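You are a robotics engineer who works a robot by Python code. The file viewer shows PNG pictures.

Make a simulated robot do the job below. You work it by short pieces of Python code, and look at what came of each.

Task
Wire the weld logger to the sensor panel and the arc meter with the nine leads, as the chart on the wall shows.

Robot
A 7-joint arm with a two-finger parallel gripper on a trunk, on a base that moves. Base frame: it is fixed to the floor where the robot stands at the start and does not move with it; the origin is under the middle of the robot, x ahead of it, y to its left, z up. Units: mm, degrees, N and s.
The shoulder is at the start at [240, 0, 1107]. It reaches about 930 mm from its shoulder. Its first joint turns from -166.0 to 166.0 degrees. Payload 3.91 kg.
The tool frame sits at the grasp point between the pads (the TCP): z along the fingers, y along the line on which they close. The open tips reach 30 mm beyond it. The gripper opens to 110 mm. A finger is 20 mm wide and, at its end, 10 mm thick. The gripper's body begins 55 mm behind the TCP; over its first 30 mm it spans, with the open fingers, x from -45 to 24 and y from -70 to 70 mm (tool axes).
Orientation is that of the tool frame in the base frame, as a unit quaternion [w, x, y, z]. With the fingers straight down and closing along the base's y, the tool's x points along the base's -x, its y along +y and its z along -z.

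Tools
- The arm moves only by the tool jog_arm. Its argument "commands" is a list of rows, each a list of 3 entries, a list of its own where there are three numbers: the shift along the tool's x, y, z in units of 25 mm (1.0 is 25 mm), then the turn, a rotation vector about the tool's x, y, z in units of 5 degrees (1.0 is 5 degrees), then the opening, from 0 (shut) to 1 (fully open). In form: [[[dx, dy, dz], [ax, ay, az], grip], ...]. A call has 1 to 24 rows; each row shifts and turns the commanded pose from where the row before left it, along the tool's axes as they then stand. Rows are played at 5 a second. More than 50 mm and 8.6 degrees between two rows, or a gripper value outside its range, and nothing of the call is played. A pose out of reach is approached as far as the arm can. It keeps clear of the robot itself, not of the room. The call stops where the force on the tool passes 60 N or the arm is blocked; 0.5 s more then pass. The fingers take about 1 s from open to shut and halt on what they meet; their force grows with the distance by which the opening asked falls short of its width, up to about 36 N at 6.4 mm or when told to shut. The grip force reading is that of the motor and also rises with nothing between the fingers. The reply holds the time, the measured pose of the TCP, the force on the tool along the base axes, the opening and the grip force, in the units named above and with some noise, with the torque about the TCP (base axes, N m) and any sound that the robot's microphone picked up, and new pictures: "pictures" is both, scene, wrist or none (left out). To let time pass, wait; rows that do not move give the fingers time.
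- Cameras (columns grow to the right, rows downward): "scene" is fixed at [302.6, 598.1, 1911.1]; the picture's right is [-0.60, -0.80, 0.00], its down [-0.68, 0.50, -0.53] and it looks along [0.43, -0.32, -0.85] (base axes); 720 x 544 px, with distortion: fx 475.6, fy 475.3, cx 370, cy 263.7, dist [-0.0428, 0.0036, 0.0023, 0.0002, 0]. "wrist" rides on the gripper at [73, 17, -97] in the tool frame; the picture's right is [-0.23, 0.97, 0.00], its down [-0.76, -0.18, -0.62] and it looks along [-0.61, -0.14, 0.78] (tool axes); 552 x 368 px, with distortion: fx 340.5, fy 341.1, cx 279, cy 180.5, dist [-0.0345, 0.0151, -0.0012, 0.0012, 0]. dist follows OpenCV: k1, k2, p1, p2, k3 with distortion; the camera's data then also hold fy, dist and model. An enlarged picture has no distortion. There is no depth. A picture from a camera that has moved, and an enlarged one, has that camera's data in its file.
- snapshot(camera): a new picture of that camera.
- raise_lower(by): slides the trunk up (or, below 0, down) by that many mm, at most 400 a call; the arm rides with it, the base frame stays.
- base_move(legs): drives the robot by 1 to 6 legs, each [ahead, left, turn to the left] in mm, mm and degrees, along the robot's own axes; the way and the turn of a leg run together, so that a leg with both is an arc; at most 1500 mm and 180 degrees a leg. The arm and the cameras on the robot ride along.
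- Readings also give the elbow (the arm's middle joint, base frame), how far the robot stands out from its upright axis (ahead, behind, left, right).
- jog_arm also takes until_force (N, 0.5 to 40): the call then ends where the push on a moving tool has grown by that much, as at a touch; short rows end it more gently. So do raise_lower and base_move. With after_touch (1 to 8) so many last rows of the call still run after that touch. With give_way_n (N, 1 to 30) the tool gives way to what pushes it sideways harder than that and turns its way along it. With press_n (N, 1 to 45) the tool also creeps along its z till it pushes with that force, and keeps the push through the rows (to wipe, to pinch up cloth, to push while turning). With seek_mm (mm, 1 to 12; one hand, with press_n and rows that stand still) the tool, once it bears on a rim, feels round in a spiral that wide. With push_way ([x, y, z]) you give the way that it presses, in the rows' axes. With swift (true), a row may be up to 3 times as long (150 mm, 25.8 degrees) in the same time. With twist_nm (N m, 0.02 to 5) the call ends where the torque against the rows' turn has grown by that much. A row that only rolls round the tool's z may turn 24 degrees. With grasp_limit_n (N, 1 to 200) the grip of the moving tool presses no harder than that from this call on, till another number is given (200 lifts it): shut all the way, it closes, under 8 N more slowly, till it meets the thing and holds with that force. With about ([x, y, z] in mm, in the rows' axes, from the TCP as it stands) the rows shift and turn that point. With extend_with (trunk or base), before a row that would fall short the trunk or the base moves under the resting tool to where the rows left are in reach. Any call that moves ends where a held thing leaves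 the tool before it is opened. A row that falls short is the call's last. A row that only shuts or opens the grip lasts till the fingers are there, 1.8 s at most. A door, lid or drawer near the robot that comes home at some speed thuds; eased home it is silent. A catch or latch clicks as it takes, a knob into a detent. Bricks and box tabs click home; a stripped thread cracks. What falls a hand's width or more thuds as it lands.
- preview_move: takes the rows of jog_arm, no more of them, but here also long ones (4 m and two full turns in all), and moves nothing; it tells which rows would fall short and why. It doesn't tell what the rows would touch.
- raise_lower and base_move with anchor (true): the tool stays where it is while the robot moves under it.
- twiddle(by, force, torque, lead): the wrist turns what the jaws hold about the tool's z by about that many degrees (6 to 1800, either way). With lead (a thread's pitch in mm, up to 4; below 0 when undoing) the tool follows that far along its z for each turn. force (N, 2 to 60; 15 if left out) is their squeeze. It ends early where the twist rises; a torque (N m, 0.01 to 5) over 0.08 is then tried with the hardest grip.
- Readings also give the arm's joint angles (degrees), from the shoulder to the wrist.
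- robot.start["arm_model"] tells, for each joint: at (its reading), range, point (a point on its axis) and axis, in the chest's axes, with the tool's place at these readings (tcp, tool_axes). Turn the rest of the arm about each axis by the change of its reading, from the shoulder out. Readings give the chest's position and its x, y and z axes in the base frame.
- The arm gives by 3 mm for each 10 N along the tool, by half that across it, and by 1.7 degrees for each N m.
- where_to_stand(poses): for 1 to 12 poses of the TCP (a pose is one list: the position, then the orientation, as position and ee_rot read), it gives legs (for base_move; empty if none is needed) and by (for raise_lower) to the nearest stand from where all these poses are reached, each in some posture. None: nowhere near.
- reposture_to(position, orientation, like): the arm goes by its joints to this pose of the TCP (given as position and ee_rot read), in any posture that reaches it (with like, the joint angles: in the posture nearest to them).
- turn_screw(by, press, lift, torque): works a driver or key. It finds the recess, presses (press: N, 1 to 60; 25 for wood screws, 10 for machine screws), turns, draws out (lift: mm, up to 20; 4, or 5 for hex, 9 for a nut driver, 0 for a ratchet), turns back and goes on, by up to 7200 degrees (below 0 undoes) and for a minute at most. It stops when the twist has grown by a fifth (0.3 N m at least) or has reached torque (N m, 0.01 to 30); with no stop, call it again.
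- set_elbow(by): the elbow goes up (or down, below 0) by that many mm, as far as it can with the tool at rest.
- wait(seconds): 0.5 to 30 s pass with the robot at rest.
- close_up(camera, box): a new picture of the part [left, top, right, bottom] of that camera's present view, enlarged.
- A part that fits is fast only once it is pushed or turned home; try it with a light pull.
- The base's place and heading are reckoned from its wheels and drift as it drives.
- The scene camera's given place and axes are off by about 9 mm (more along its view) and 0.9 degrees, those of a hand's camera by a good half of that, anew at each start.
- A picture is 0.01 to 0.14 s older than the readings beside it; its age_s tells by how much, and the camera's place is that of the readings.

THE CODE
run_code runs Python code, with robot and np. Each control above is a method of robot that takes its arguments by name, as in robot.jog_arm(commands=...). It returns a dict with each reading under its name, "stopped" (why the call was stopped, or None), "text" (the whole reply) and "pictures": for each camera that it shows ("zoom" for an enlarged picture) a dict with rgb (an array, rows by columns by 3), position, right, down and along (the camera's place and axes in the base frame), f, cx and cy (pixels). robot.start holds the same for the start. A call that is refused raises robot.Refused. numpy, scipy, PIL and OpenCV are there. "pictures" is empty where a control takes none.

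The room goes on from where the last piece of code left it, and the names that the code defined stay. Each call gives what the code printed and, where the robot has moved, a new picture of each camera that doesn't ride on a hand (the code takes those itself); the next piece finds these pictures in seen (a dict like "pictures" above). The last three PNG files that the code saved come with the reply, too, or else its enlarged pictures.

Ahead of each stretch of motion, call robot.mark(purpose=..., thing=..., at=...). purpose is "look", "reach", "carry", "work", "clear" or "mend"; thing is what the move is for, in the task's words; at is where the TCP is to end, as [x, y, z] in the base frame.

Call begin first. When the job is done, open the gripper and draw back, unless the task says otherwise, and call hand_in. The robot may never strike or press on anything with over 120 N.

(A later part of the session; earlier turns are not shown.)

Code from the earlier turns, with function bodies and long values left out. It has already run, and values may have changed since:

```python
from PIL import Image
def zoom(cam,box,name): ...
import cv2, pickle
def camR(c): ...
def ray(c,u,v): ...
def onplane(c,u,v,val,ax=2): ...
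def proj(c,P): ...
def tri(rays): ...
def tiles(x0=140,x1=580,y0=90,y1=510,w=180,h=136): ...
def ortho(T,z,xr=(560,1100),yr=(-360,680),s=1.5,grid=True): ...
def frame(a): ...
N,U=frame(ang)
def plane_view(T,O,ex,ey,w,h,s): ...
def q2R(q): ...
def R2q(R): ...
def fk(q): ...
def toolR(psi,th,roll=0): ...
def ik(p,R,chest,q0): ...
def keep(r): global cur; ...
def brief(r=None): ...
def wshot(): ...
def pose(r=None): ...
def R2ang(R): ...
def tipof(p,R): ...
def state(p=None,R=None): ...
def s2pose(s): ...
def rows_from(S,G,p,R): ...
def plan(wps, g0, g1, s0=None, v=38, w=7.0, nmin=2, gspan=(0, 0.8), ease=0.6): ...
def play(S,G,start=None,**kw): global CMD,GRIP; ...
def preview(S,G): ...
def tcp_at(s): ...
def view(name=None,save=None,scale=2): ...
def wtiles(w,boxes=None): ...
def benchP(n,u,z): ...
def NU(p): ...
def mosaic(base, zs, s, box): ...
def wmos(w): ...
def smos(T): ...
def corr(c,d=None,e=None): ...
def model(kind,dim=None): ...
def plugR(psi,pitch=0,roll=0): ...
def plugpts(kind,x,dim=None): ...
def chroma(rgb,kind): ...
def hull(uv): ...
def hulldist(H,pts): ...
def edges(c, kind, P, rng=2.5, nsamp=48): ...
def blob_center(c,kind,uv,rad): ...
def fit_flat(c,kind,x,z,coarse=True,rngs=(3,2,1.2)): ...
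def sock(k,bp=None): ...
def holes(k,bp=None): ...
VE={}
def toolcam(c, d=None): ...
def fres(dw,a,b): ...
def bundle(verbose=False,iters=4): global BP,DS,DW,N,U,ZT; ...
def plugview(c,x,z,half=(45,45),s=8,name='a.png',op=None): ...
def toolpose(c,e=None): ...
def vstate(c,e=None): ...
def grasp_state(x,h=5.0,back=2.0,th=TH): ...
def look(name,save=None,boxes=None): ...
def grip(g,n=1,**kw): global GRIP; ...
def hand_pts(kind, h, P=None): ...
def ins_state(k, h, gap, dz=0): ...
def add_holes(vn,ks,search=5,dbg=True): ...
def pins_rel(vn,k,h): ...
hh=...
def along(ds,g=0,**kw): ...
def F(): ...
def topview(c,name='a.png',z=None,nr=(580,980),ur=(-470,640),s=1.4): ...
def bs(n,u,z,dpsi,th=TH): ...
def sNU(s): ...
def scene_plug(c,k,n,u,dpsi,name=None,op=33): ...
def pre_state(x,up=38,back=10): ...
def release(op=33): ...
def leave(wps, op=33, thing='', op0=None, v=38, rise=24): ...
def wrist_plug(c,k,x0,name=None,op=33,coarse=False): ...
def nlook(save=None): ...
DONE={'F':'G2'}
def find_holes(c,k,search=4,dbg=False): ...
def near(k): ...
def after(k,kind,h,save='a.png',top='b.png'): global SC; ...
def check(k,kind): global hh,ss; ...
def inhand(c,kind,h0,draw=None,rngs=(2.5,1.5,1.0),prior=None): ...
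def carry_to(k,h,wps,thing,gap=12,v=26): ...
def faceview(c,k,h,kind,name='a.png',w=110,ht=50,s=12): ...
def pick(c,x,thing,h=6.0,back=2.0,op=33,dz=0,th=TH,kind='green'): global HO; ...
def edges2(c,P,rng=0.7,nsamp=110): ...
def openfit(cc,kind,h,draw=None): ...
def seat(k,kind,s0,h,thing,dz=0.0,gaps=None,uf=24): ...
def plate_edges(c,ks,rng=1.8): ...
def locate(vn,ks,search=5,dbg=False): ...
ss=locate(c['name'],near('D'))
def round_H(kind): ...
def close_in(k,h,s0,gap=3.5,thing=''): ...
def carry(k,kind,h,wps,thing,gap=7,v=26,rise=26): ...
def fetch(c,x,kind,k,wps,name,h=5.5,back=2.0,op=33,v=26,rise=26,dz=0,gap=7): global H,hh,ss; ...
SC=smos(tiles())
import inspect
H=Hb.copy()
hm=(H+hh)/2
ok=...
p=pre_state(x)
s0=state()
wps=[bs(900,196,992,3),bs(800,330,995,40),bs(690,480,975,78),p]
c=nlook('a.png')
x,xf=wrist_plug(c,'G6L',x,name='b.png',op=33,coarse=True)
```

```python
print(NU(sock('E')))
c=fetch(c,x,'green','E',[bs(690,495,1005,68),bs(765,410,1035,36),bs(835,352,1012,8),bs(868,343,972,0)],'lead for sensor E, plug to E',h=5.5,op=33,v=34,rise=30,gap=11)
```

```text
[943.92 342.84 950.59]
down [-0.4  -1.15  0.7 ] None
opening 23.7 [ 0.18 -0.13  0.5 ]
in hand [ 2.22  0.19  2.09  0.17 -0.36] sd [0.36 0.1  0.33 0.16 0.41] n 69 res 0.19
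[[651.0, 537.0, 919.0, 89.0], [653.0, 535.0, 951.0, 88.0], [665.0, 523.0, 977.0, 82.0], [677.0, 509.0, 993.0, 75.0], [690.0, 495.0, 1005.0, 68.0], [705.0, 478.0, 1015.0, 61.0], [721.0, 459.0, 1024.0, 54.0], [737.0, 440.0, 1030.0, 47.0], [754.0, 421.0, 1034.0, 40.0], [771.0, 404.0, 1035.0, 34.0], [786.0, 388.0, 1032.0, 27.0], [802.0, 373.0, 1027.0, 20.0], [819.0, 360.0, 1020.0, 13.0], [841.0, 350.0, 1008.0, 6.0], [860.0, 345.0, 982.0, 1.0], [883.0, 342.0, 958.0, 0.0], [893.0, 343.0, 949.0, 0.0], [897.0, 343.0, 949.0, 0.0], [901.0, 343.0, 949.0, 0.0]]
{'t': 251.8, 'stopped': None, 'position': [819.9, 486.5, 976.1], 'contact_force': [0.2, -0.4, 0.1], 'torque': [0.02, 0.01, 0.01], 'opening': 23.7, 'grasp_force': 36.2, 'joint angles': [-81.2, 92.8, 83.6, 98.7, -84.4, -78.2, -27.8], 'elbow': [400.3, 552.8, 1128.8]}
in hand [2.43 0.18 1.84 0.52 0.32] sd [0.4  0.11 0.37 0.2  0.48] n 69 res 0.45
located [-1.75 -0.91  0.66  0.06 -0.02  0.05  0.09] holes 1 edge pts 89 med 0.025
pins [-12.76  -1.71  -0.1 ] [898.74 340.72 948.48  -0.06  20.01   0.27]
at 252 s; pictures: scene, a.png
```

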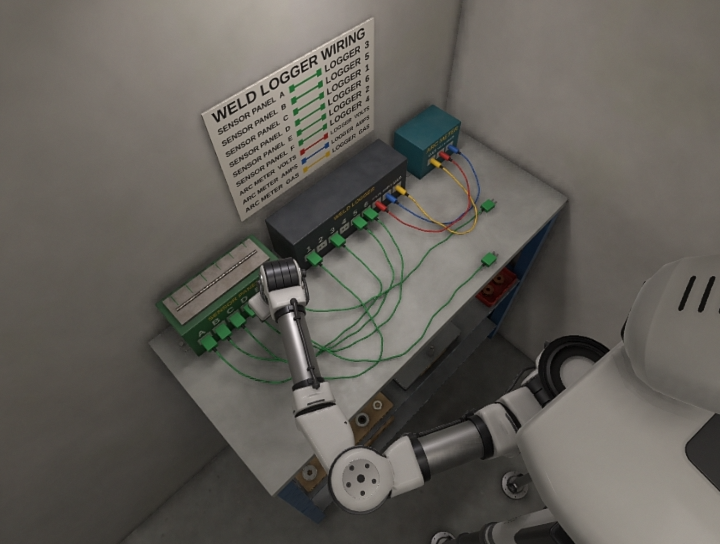

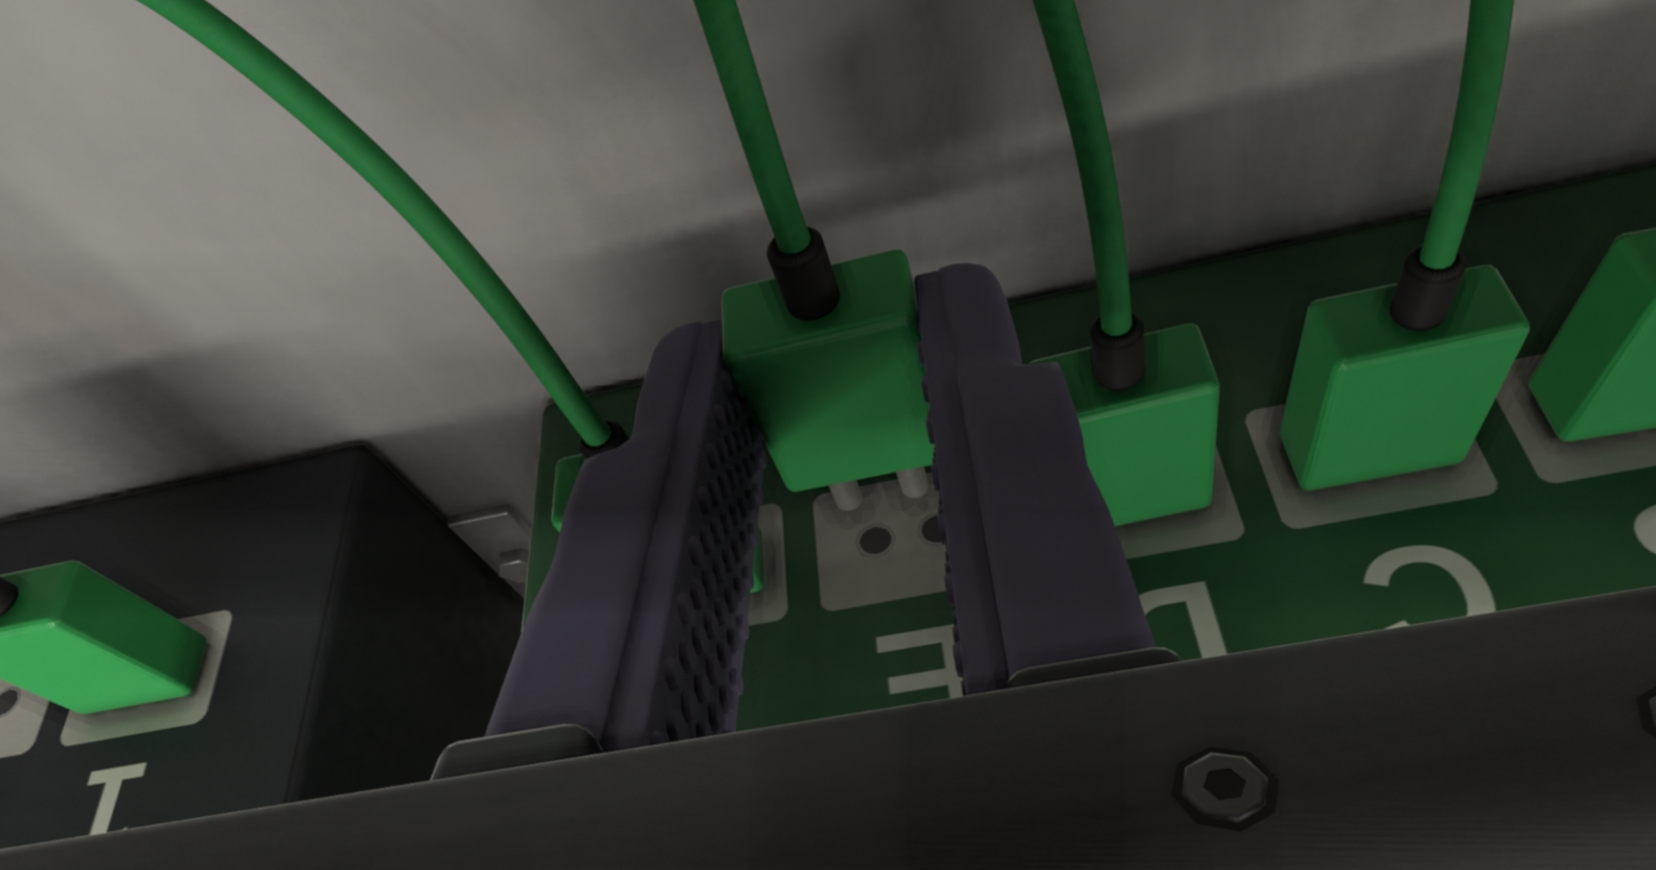

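```python
hm=(H+hh)/2
ok=seat('E','green',ss,hm,'lead for sensor E, plug into E',gaps=[11.5,9,6,3,0.5,-2,-5,-8,-11,-13.5,-15.5,-17.5,-19.5]); print(ok); c=after('E','green',hm)
```

```text
push [-15.9   -0.45   0.7 ] moved 25.0 None | heard: snap
pull [ 7.07  0.42 -0.5 ] moved 1.2 
True
in hand [2.64 0.16 1.62 0.6  0.35] sd [0.41 0.12 0.38 0.23 0.48] n 68 res 0.43
located [-0.26  0.16  1.18 -0.03 -0.07  0.07  0.09] holes 0 edge pts 50 med 0.013
pin tips past the face [14.12  0.41  0.24]
at 256 s; pictures: scene, a.png, b.png
```

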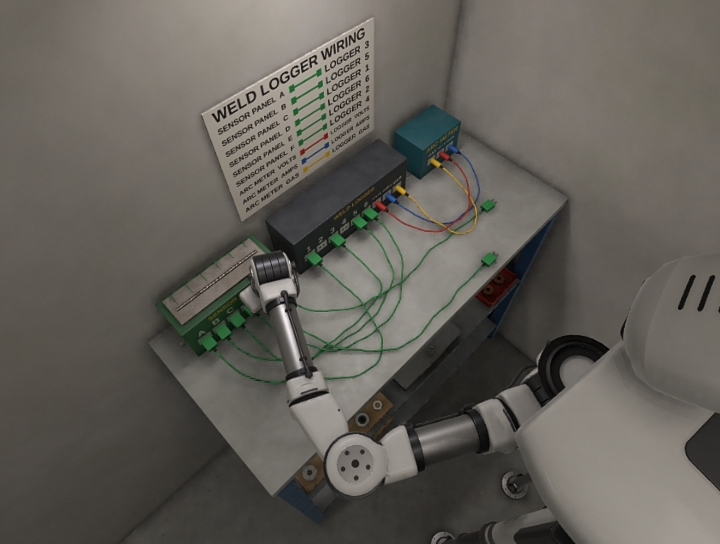

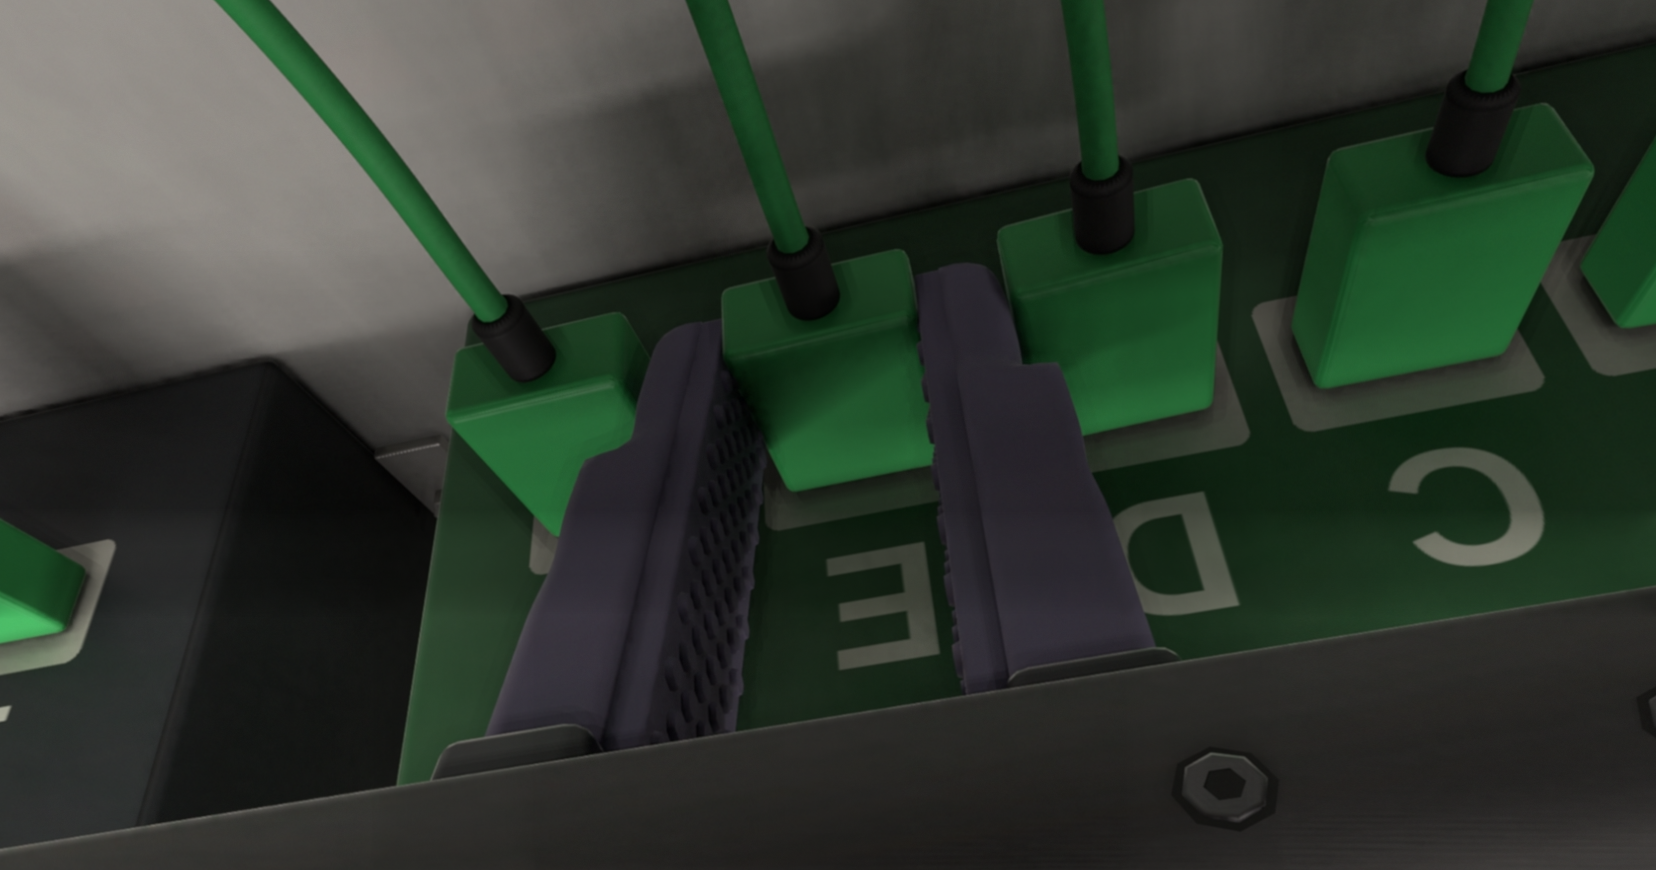

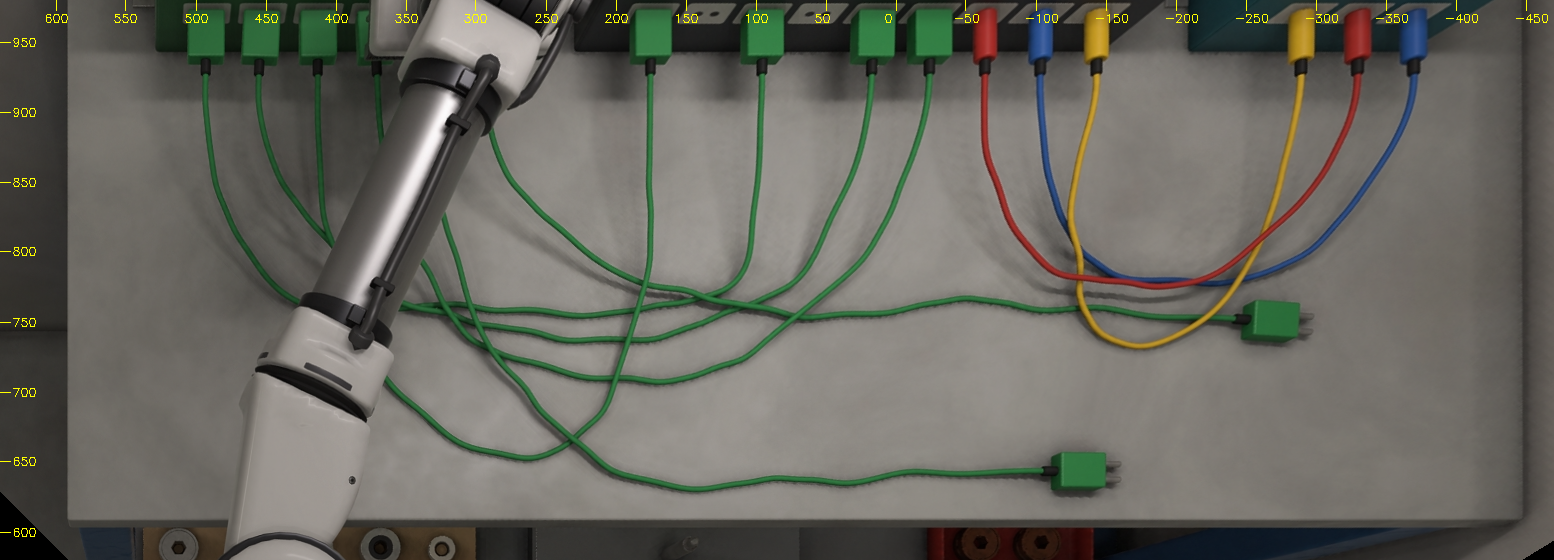

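```python
DONE['E']='G6'
import types
fs=[(k,str(inspect.signature(v))) for k,v in list(globals().items()) if isinstance(v,types.FunctionType)]
print('; '.join(k+s for k,s in fs))
print(c.keys())
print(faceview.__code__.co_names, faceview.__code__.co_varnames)
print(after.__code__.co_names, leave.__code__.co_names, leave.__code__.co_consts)
```

```text
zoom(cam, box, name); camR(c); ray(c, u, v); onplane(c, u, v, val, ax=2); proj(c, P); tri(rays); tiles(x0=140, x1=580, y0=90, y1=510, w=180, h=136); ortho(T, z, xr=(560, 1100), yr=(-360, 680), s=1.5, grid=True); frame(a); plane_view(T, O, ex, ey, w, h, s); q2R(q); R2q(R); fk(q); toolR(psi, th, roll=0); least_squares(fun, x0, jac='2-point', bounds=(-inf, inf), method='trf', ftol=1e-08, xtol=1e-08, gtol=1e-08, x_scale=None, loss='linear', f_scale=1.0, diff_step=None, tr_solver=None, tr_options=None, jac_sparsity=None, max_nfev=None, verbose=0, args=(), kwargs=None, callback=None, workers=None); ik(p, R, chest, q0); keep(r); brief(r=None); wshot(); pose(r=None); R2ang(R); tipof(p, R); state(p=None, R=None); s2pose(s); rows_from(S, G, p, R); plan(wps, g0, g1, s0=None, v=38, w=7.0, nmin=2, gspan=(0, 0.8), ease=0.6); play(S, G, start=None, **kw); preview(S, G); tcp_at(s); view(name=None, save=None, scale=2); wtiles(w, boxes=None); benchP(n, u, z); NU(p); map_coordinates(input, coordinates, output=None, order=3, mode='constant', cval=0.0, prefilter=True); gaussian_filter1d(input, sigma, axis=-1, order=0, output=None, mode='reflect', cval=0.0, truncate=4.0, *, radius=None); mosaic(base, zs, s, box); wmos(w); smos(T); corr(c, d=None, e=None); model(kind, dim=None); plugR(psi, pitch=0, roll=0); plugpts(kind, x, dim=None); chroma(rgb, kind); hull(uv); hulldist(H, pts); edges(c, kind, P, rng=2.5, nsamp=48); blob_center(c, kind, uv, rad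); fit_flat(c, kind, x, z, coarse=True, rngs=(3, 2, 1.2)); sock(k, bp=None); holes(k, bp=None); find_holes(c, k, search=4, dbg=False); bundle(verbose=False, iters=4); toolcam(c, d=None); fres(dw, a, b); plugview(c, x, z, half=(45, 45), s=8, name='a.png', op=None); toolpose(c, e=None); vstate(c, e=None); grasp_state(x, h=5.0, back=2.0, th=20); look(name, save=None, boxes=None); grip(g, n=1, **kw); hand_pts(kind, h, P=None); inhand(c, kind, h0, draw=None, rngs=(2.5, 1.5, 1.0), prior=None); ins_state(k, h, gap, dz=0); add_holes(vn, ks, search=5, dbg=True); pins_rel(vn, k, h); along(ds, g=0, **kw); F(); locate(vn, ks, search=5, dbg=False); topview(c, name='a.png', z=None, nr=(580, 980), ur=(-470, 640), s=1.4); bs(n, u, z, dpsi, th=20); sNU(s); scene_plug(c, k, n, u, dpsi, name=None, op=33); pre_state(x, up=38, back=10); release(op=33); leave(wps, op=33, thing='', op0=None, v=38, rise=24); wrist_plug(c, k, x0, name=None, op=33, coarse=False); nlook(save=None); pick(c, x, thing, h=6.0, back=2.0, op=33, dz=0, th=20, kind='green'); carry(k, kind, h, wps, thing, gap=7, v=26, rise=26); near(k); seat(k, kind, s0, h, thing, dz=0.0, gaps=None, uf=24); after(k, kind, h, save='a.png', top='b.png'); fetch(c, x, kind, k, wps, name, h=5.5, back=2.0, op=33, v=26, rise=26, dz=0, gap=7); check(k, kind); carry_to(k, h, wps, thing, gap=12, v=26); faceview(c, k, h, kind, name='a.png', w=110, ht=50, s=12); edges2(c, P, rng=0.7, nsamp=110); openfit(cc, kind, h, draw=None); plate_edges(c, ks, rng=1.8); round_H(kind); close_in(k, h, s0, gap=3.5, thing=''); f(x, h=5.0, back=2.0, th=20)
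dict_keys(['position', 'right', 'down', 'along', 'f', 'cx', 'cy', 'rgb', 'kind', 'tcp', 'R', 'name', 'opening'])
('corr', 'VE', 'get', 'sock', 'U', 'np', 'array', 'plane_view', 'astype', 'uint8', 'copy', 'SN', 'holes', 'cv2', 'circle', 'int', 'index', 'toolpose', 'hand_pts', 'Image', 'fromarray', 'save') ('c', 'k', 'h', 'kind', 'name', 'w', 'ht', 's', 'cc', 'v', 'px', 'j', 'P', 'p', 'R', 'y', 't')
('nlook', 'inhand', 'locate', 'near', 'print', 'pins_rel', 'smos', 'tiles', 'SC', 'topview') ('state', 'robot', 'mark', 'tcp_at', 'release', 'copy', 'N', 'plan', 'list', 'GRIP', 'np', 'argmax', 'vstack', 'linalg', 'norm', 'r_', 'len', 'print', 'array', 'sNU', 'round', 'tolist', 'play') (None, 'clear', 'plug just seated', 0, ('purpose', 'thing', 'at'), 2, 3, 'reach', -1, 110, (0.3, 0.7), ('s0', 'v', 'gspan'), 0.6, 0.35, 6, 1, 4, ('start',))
at 256 s; pictures: none, as the robot has not moved
```

```python
print(N,U, list(VE.keys())[-3:])
def seatview(c,ks,name='a.png',scale=1):
    cc=corr(c,e=VE.get(c['name']))
    im=np.ascontiguousarray(cc['rgb']).astype(np.uint8).copy()
    Z=np.array([0,0,1.])
    for k in ks:
        S=sock(k)
        if k in ('LV','LA','LG','MG','MV','MA'):
            for d in (0,34):
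                P=[S-N*d+7*(np.cos(t)*U+np.sin(t)*Z) for t in np.linspace(0,2*np.pi,40)]
                uv=np.array([proj(cc,p) for p in P]).reshape(-1,2)
                cv2.polylines(im,[(uv*16).astype(np.int32)],True,(255,0,255),1,cv2.LINE_AA,4)
            continue
        C={(a,b,d):S+U*12.5*a+Z*6.5*b-N*d for a in (-1,1) for b in (-1,1) for d in (0,32)}
        for p in C:
            for q in C:
                if p<q and sum(i!=j for i,j in zip(p,q))==1 and not (p[1]==-1 and q[1]==-1 and (p[2]==0 or q[2]==0)):
                    a=np.array(proj(cc,C[p])).ravel(); b=np.array(proj(cc,C[q])).ravel()
                    cv2.line(im,tuple((a*16).astype(int)),tuple((b*16).astype(int)),(255,0,255),1,cv2.LINE_AA,4)
    Image.fromarray(im).save(name)
seatview(c,['1','F','E','D','C','B'])
```

```text
[0.99 0.17 0.  ] [-0.17  0.99  0.  ] ['w76', 'w79', 'w80']
at 256 s; pictures: a.png
```

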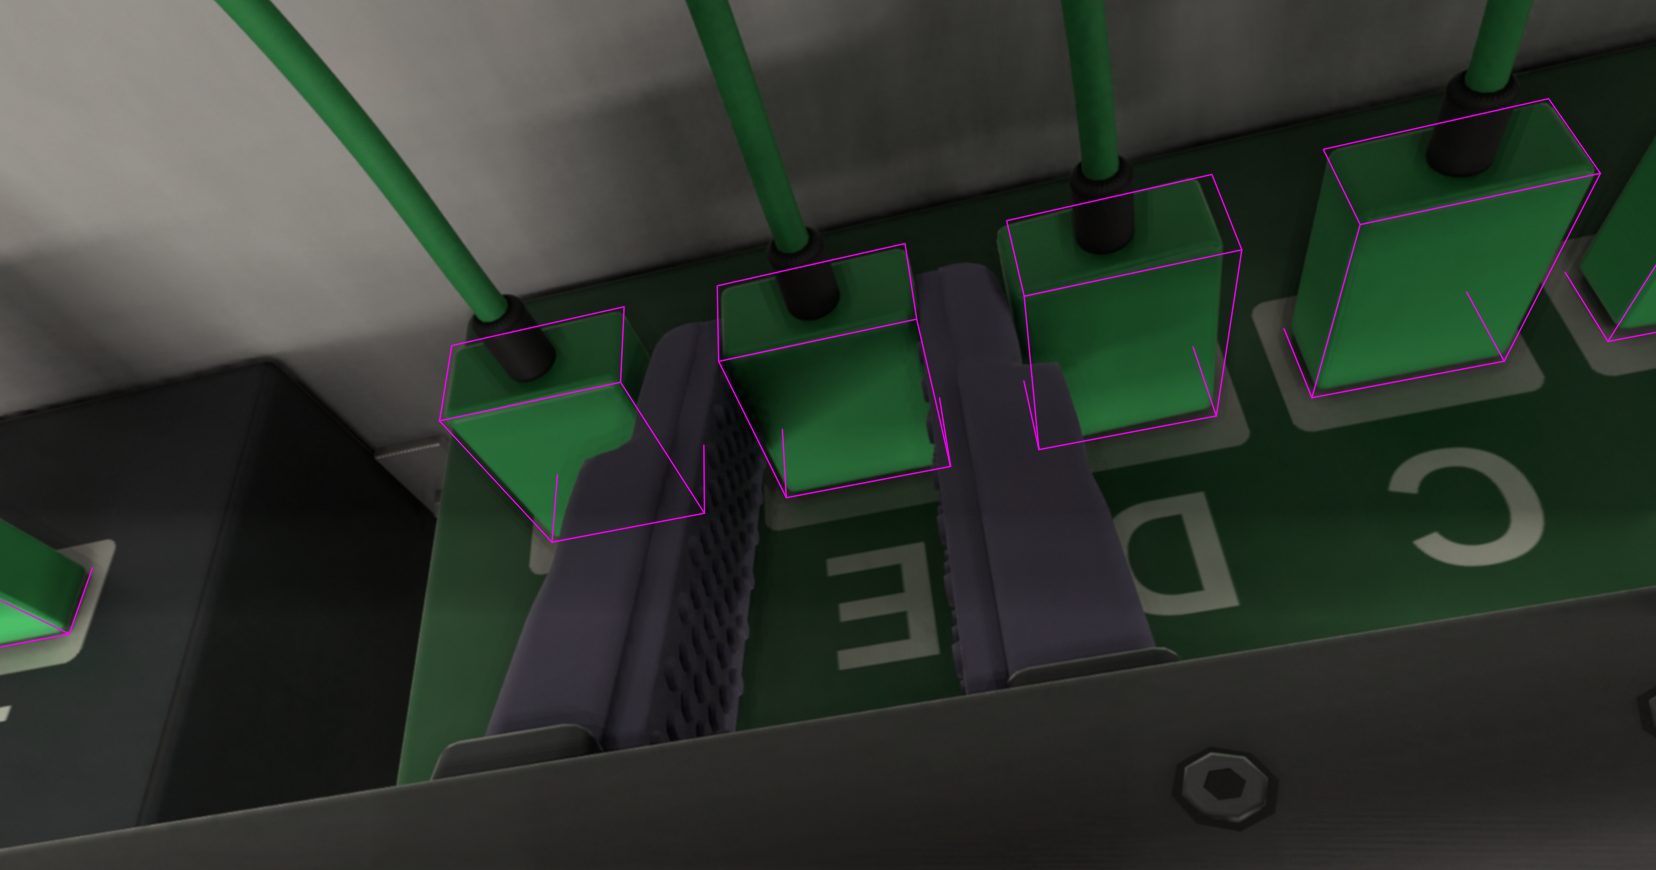

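```python
x=scene_plug(SC,'G6R',643,-128,-90); print(x)
p=pre_state(x); print(sNU(p))
r=leave([bs(870,325,995,-6),bs(770,130,1000,-42),bs(680,-50,978,-76),p],op0=27.2,op=33,thing='lead from sensor E, free plug',v=42)
c=nlook('a.png')
x,xf=wrist_plug(c,'G6R',x,name='b.png',op=33,coarse=True); print(x,xf)
```

```text
G6R n,u [ 643.18 -128.21] heading -90.2 46 0.12
[655.56 -18.93 -80.53]
[ 643.21 -116.21  943.79  -90.15   20.      0.  ]
[[925.0, 344.0, 958.0, 0.0], [923.0, 344.0, 974.0, 0.0], [896.0, 337.0, 989.0, -2.0], [862.0, 318.0, 996.0, -8.0], [839.0, 285.0, 998.0, -14.0], [821.0, 249.0, 999.0, -21.0], [805.0, 212.0, 999.0, -27.0], [790.0, 174.0, 1000.0, -34.0], [774.0, 138.0, 1000.0, -41.0], [756.0, 102.0, 999.0, -47.0], [738.0, 66.0, 997.0, -54.0], [720.0, 30.0, 993.0, -61.0], [703.0, -6.0, 987.0, -67.0], [685.0, -40.0, 980.0, -74.0], [668.0, -73.0, 970.0, -81.0], [650.0, -104.0, 952.0, -87.0], [643.0, -116.0, 944.0, -90.0]]
G6R flat [ 642.68 -126.83] -90.6 45 0.07 | free [ 642.63 -127.24    6.1 ] -90.58469242883328 [-0.09 -0.3 ]
[654.84 -17.66 -80.99] [654.86 -18.07 906.89 -80.97  -0.09  -0.3 ]
at 261 s; pictures: scene, a.png, b.png
```

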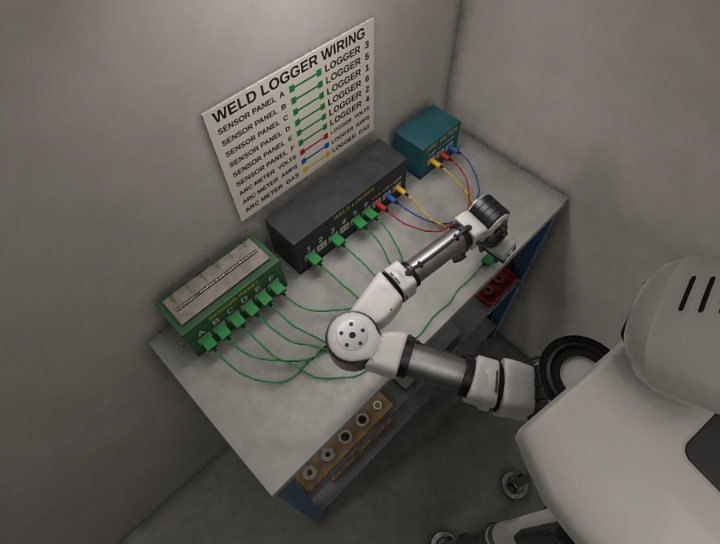

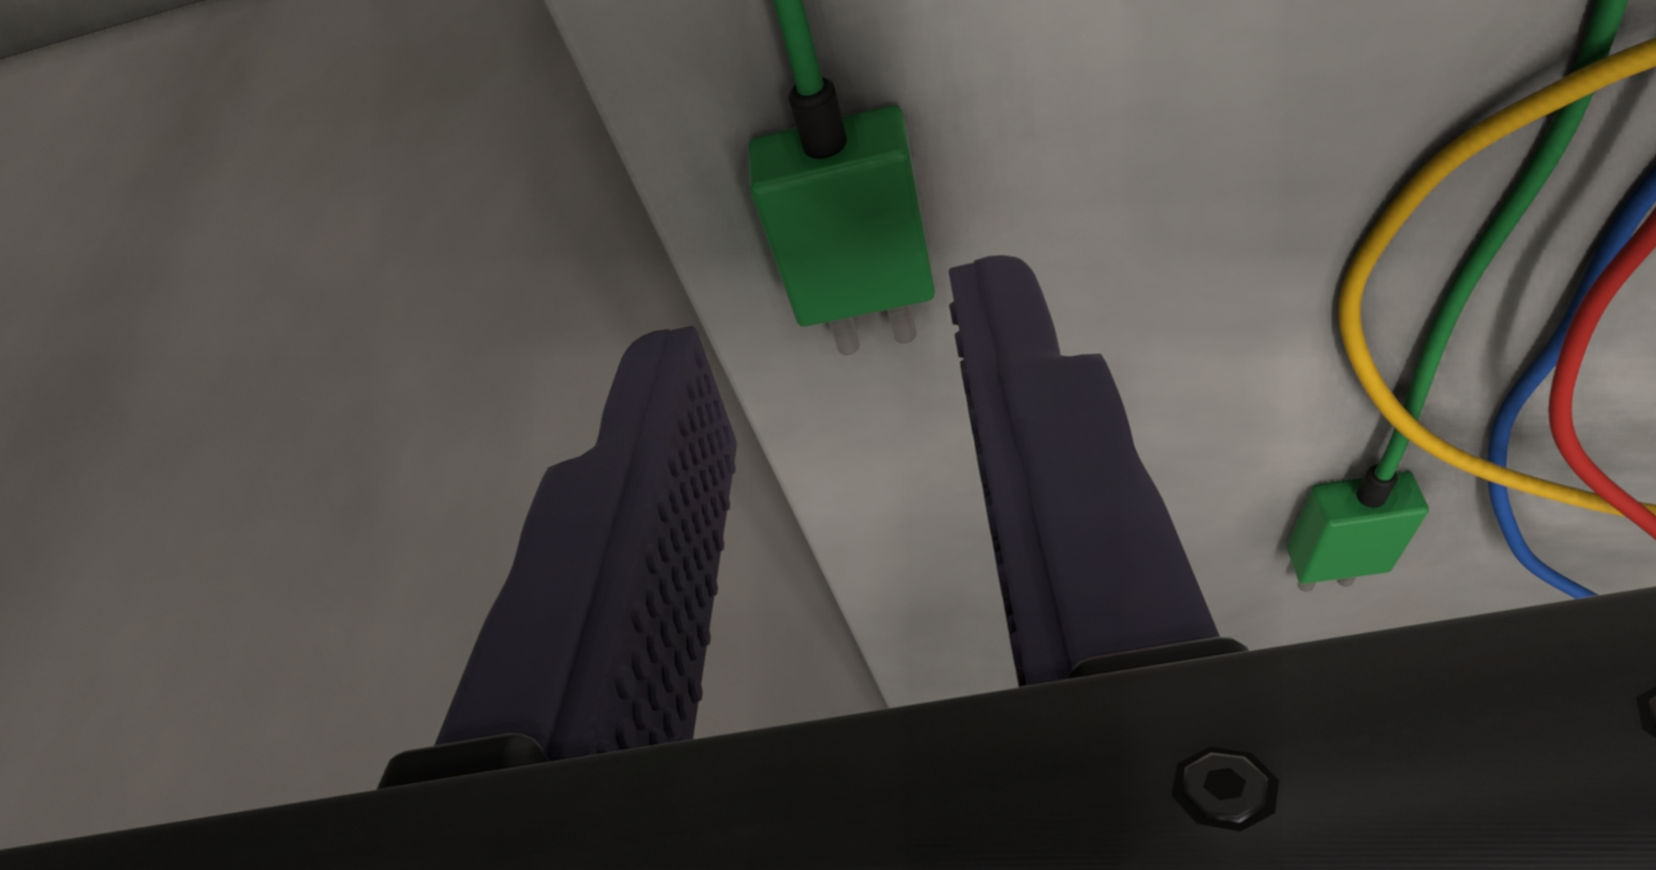

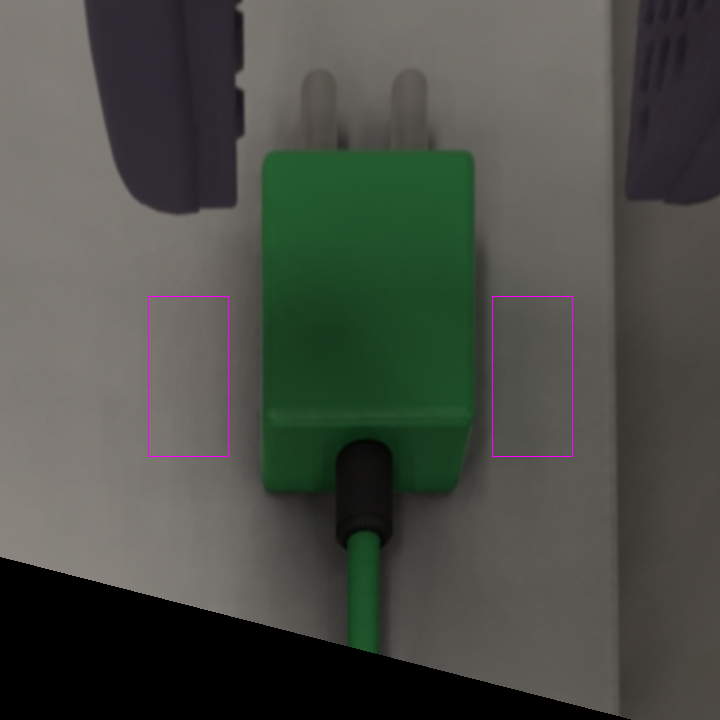

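```python
print(NU(sock('2')))
c=fetch(c,x,'green','2',[bs(720,-105,985,-62),bs(805,-5,1008,-28),bs(848,115,998,-6),bs(868,152,972,0)],'lead from sensor E to logger 2',h=5.5,op=33,v=34,rise=30,gap=11)
```

```text
[943.92 154.09 950.59]
down [0.43 1.35 0.3 ] None
opening 24.0 [-0.77  0.23  0.9 ]
in hand [ 1.52  0.27  1.2   0.33 -0.76] sd [0.3  0.09 0.28 0.16 0.36] n 71 res 0.19
[[643.0, -124.0, 920.0, -91.0], [649.0, -123.0, 951.0, -89.0], [667.0, -120.0, 965.0, -82.0], [686.0, -116.0, 973.0, -75.0], [704.0, -111.0, 979.0, -68.0], [721.0, -105.0, 985.0, -62.0], [738.0, -93.0, 992.0, -55.0], [756.0, -76.0, 998.0, -48.0], [774.0, -55.0, 1003.0, -41.0], [791.0, -30.0, 1007.0, -34.0], [806.0, -3.0, 1008.0, -28.0], [818.0, 27.0, 1007.0, -21.0], [828.0, 58.0, 1005.0, -15.0], [838.0, 90.0, 1002.0, -10.0], [850.0, 120.0, 997.0, -5.0], [862.0, 146.0, 981.0, -1.0], [883.0, 155.0, 958.0, 0.0], [893.0, 154.0, 950.0, 0.0], [898.0, 154.0, 949.0, 0.0], [901.0, 154.0, 949.0, 0.0]]
{'t': 267.2, 'stopped': None, 'position': [852.4, 298.9, 975.0], 'contact_force': [-0.6, -0.6, -1.0], 'torque': [-0.01, 0.01, 0.01], 'opening': 24.0, 'grasp_force': 36.3, 'joint angles': [-64.4, 98.4, 87.3, 106.8, -82.9, -78.3, -54.1], 'elbow': [496.6, 504.6, 1162.7]}
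in hand [ 1.81  0.18  0.93 -0.18  0.09] sd [0.32 0.09 0.3  0.19 0.39] n 69 res 0.28
located [-0.82  0.28  0.42  0.16 -0.04  0.14  0.09] holes 2 edge pts 98 med 0.013
pins [-12.73  -1.48  -1.48] [899.38 152.35 948.25   0.32  19.78   0.32]
at 267 s; pictures: scene, a.png
```

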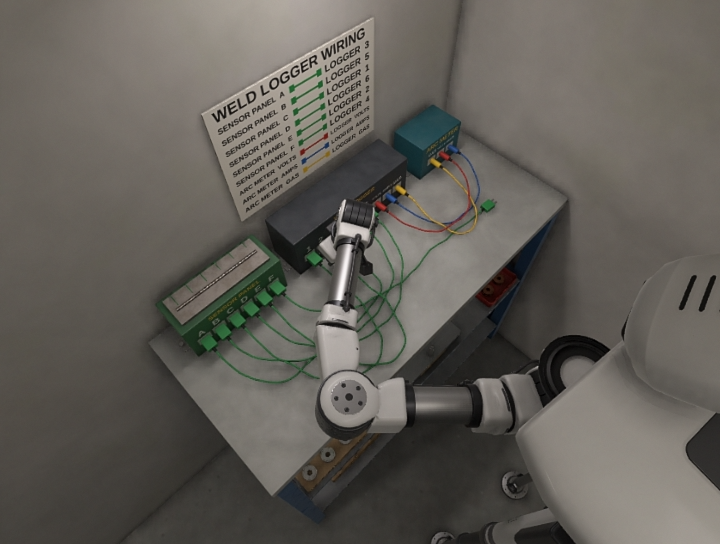

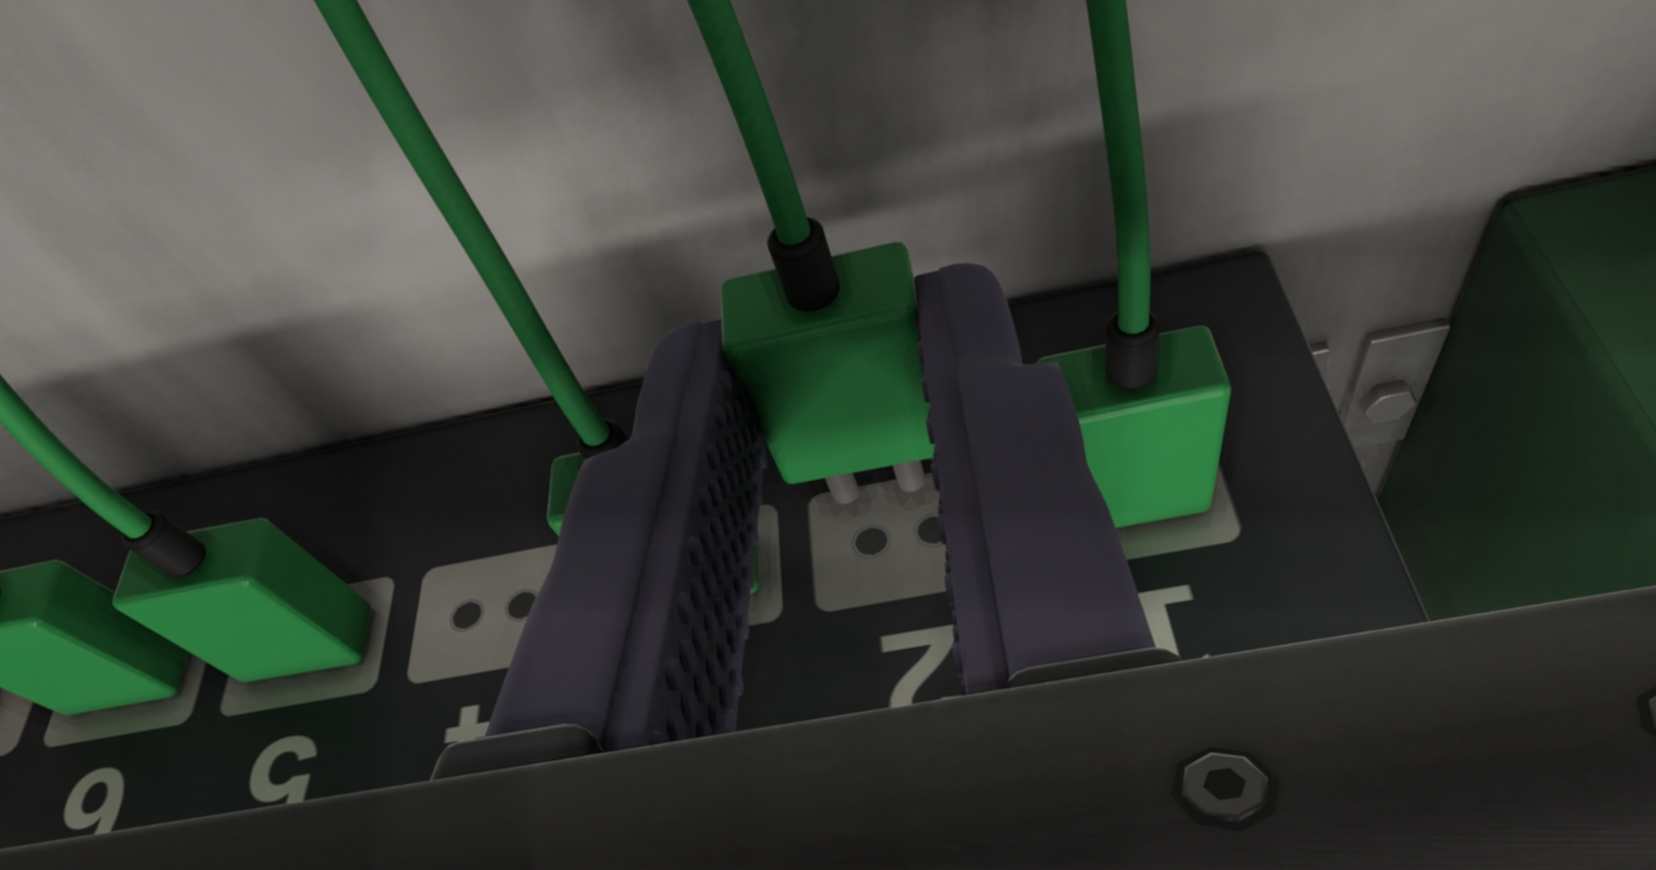

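```python
hm=(H+hh)/2
ok=seat('2','green',ss,hm,'lead from sensor E, plug into logger 2',gaps=[11.5,9,6,3,0.5,-2,-5,-8,-11,-13.5,-15.5,-17.5,-19.5]); print(ok); c=after('2','green',hm)
seatview(c,['1','2','3','5'],'a.png')
```

```text
push [-17.92   0.2   -1.  ] moved 26.5 None | heard: snap
pull [ 7.43  0.16 -1.7 ] moved -0.4 
True
in hand [ 1.53  0.23  1.12 -0.08 -0.09] sd [0.34 0.09 0.32 0.17 0.41] n 67 res 0.19
located [-0.6   0.14  1.16  0.05 -0.13  0.03  0.08] holes 2 edge pts 74 med 0.016
pin tips past the face [13.47  0.36  0.58]
at 271 s; pictures: scene, b.png, a.png
```

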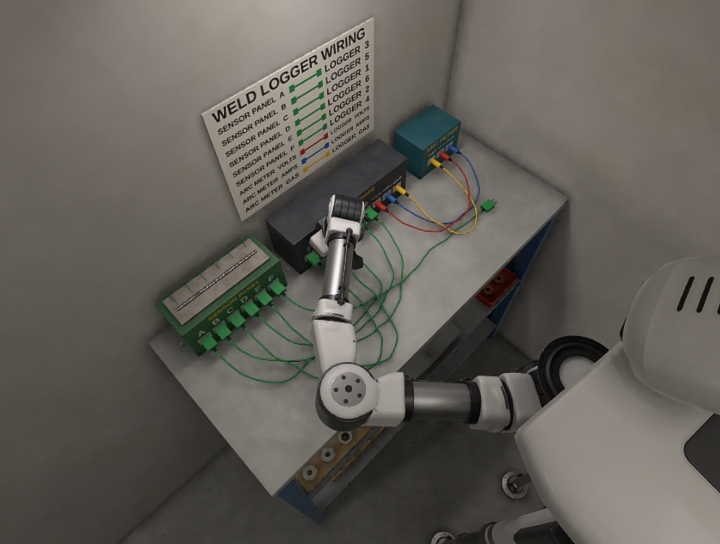

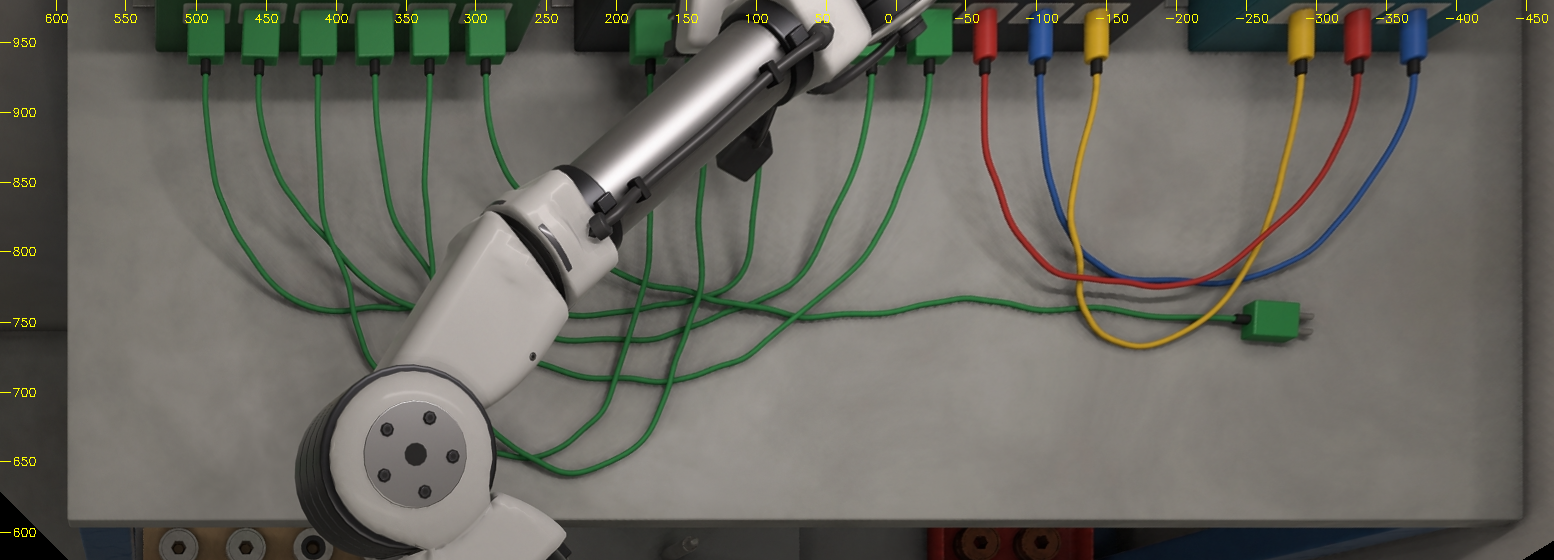

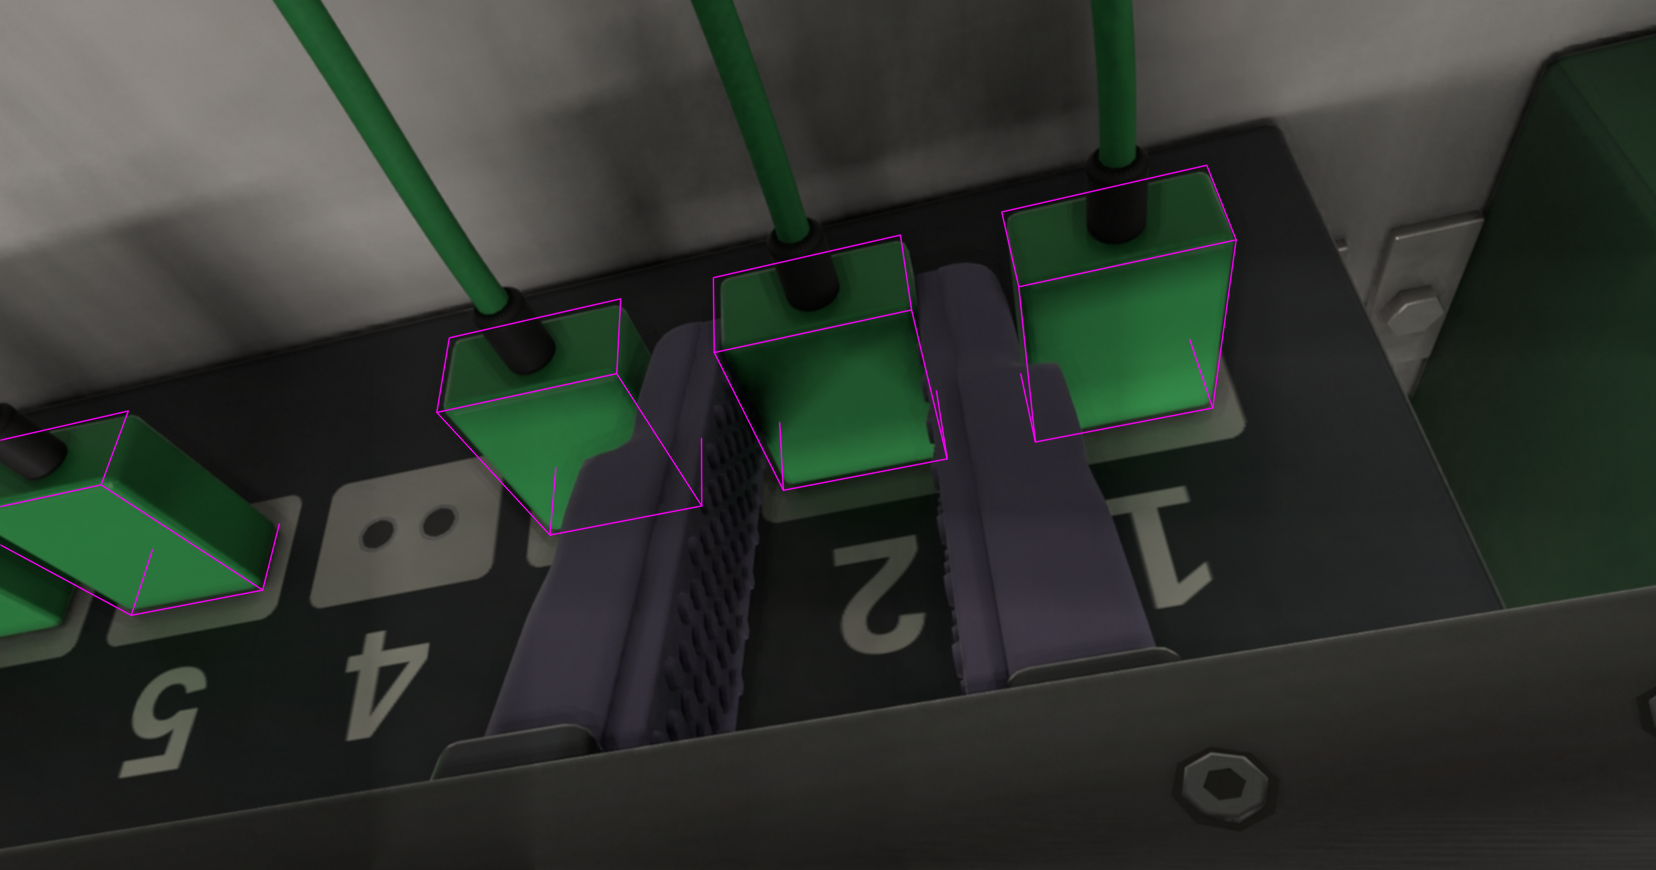

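```python
DONE['2']='G6'
x=scene_plug(SC,'G2R',752,-266,-90,name='a.png',op=32); print(x)
p=pre_state(x); print(sNU(p))
```

```text
G2R n,u [ 749.88 -264.99] heading -94.1 45 0.08
[ 783.62 -135.95  -84.53]
[ 750.75 -253.02  943.79  -94.15   20.      0.  ]
at 271 s; pictures: a.png
```

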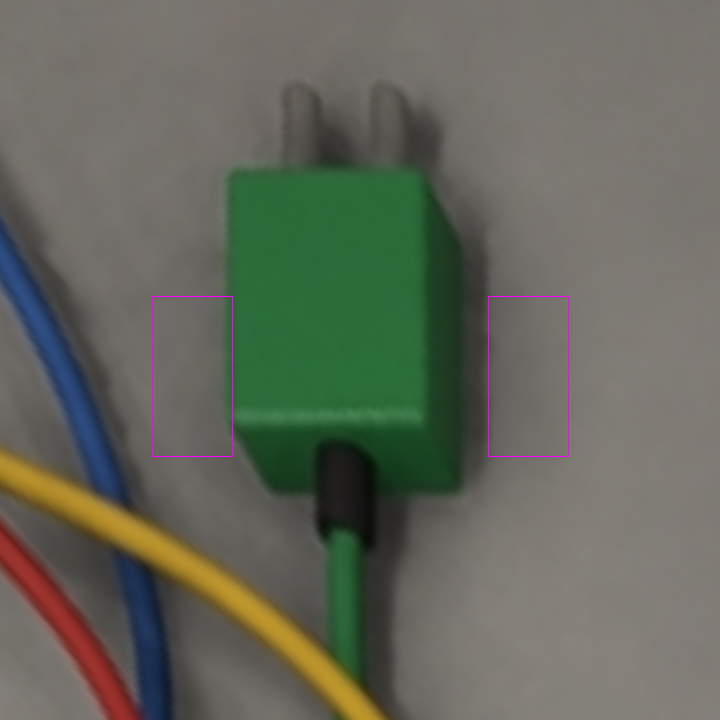

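```python
r=leave([bs(872,132,995,-7),bs(800,-50,1002,-46),bs(760,-200,978,-82),p],op0=27.2,op=32,thing='lead from sensor F, free plug',v=42)
c=nlook('a.png')
x,xf=wrist_plug(c,'G2R',x,name='b.png',op=32,coarse=True); print(x,xf)
```

```text
[[926.0, 156.0, 958.0, -0.0], [924.0, 156.0, 973.0, -0.0], [897.0, 147.0, 989.0, -3.0], [866.0, 124.0, 996.0, -9.0], [849.0, 92.0, 998.0, -16.0], [835.0, 59.0, 1000.0, -23.0], [823.0, 26.0, 1001.0, -30.0], [813.0, -6.0, 1002.0, -36.0], [804.0, -38.0, 1002.0, -43.0], [795.0, -68.0, 1002.0, -50.0], [786.0, -97.0, 999.0, -57.0], [778.0, -125.0, 995.0, -64.0], [770.0, -153.0, 990.0, -71.0], [764.0, -182.0, 983.0, -78.0], [758.0, -211.0, 974.0, -85.0], [753.0, -241.0, 953.0, -91.0], [751.0, -253.0, 944.0, -94.0]]
G2R flat [ 750.05 -264.23] -94.3 45 0.07 | free [ 749.97 -264.63    6.1 ] -94.22020337162644 [-0.19 -0.16]
[ 783.65 -135.18  -84.64] [ 783.64 -135.59  906.89  -84.6    -0.19   -0.16]
at 276 s; pictures: scene, a.png, b.png
```

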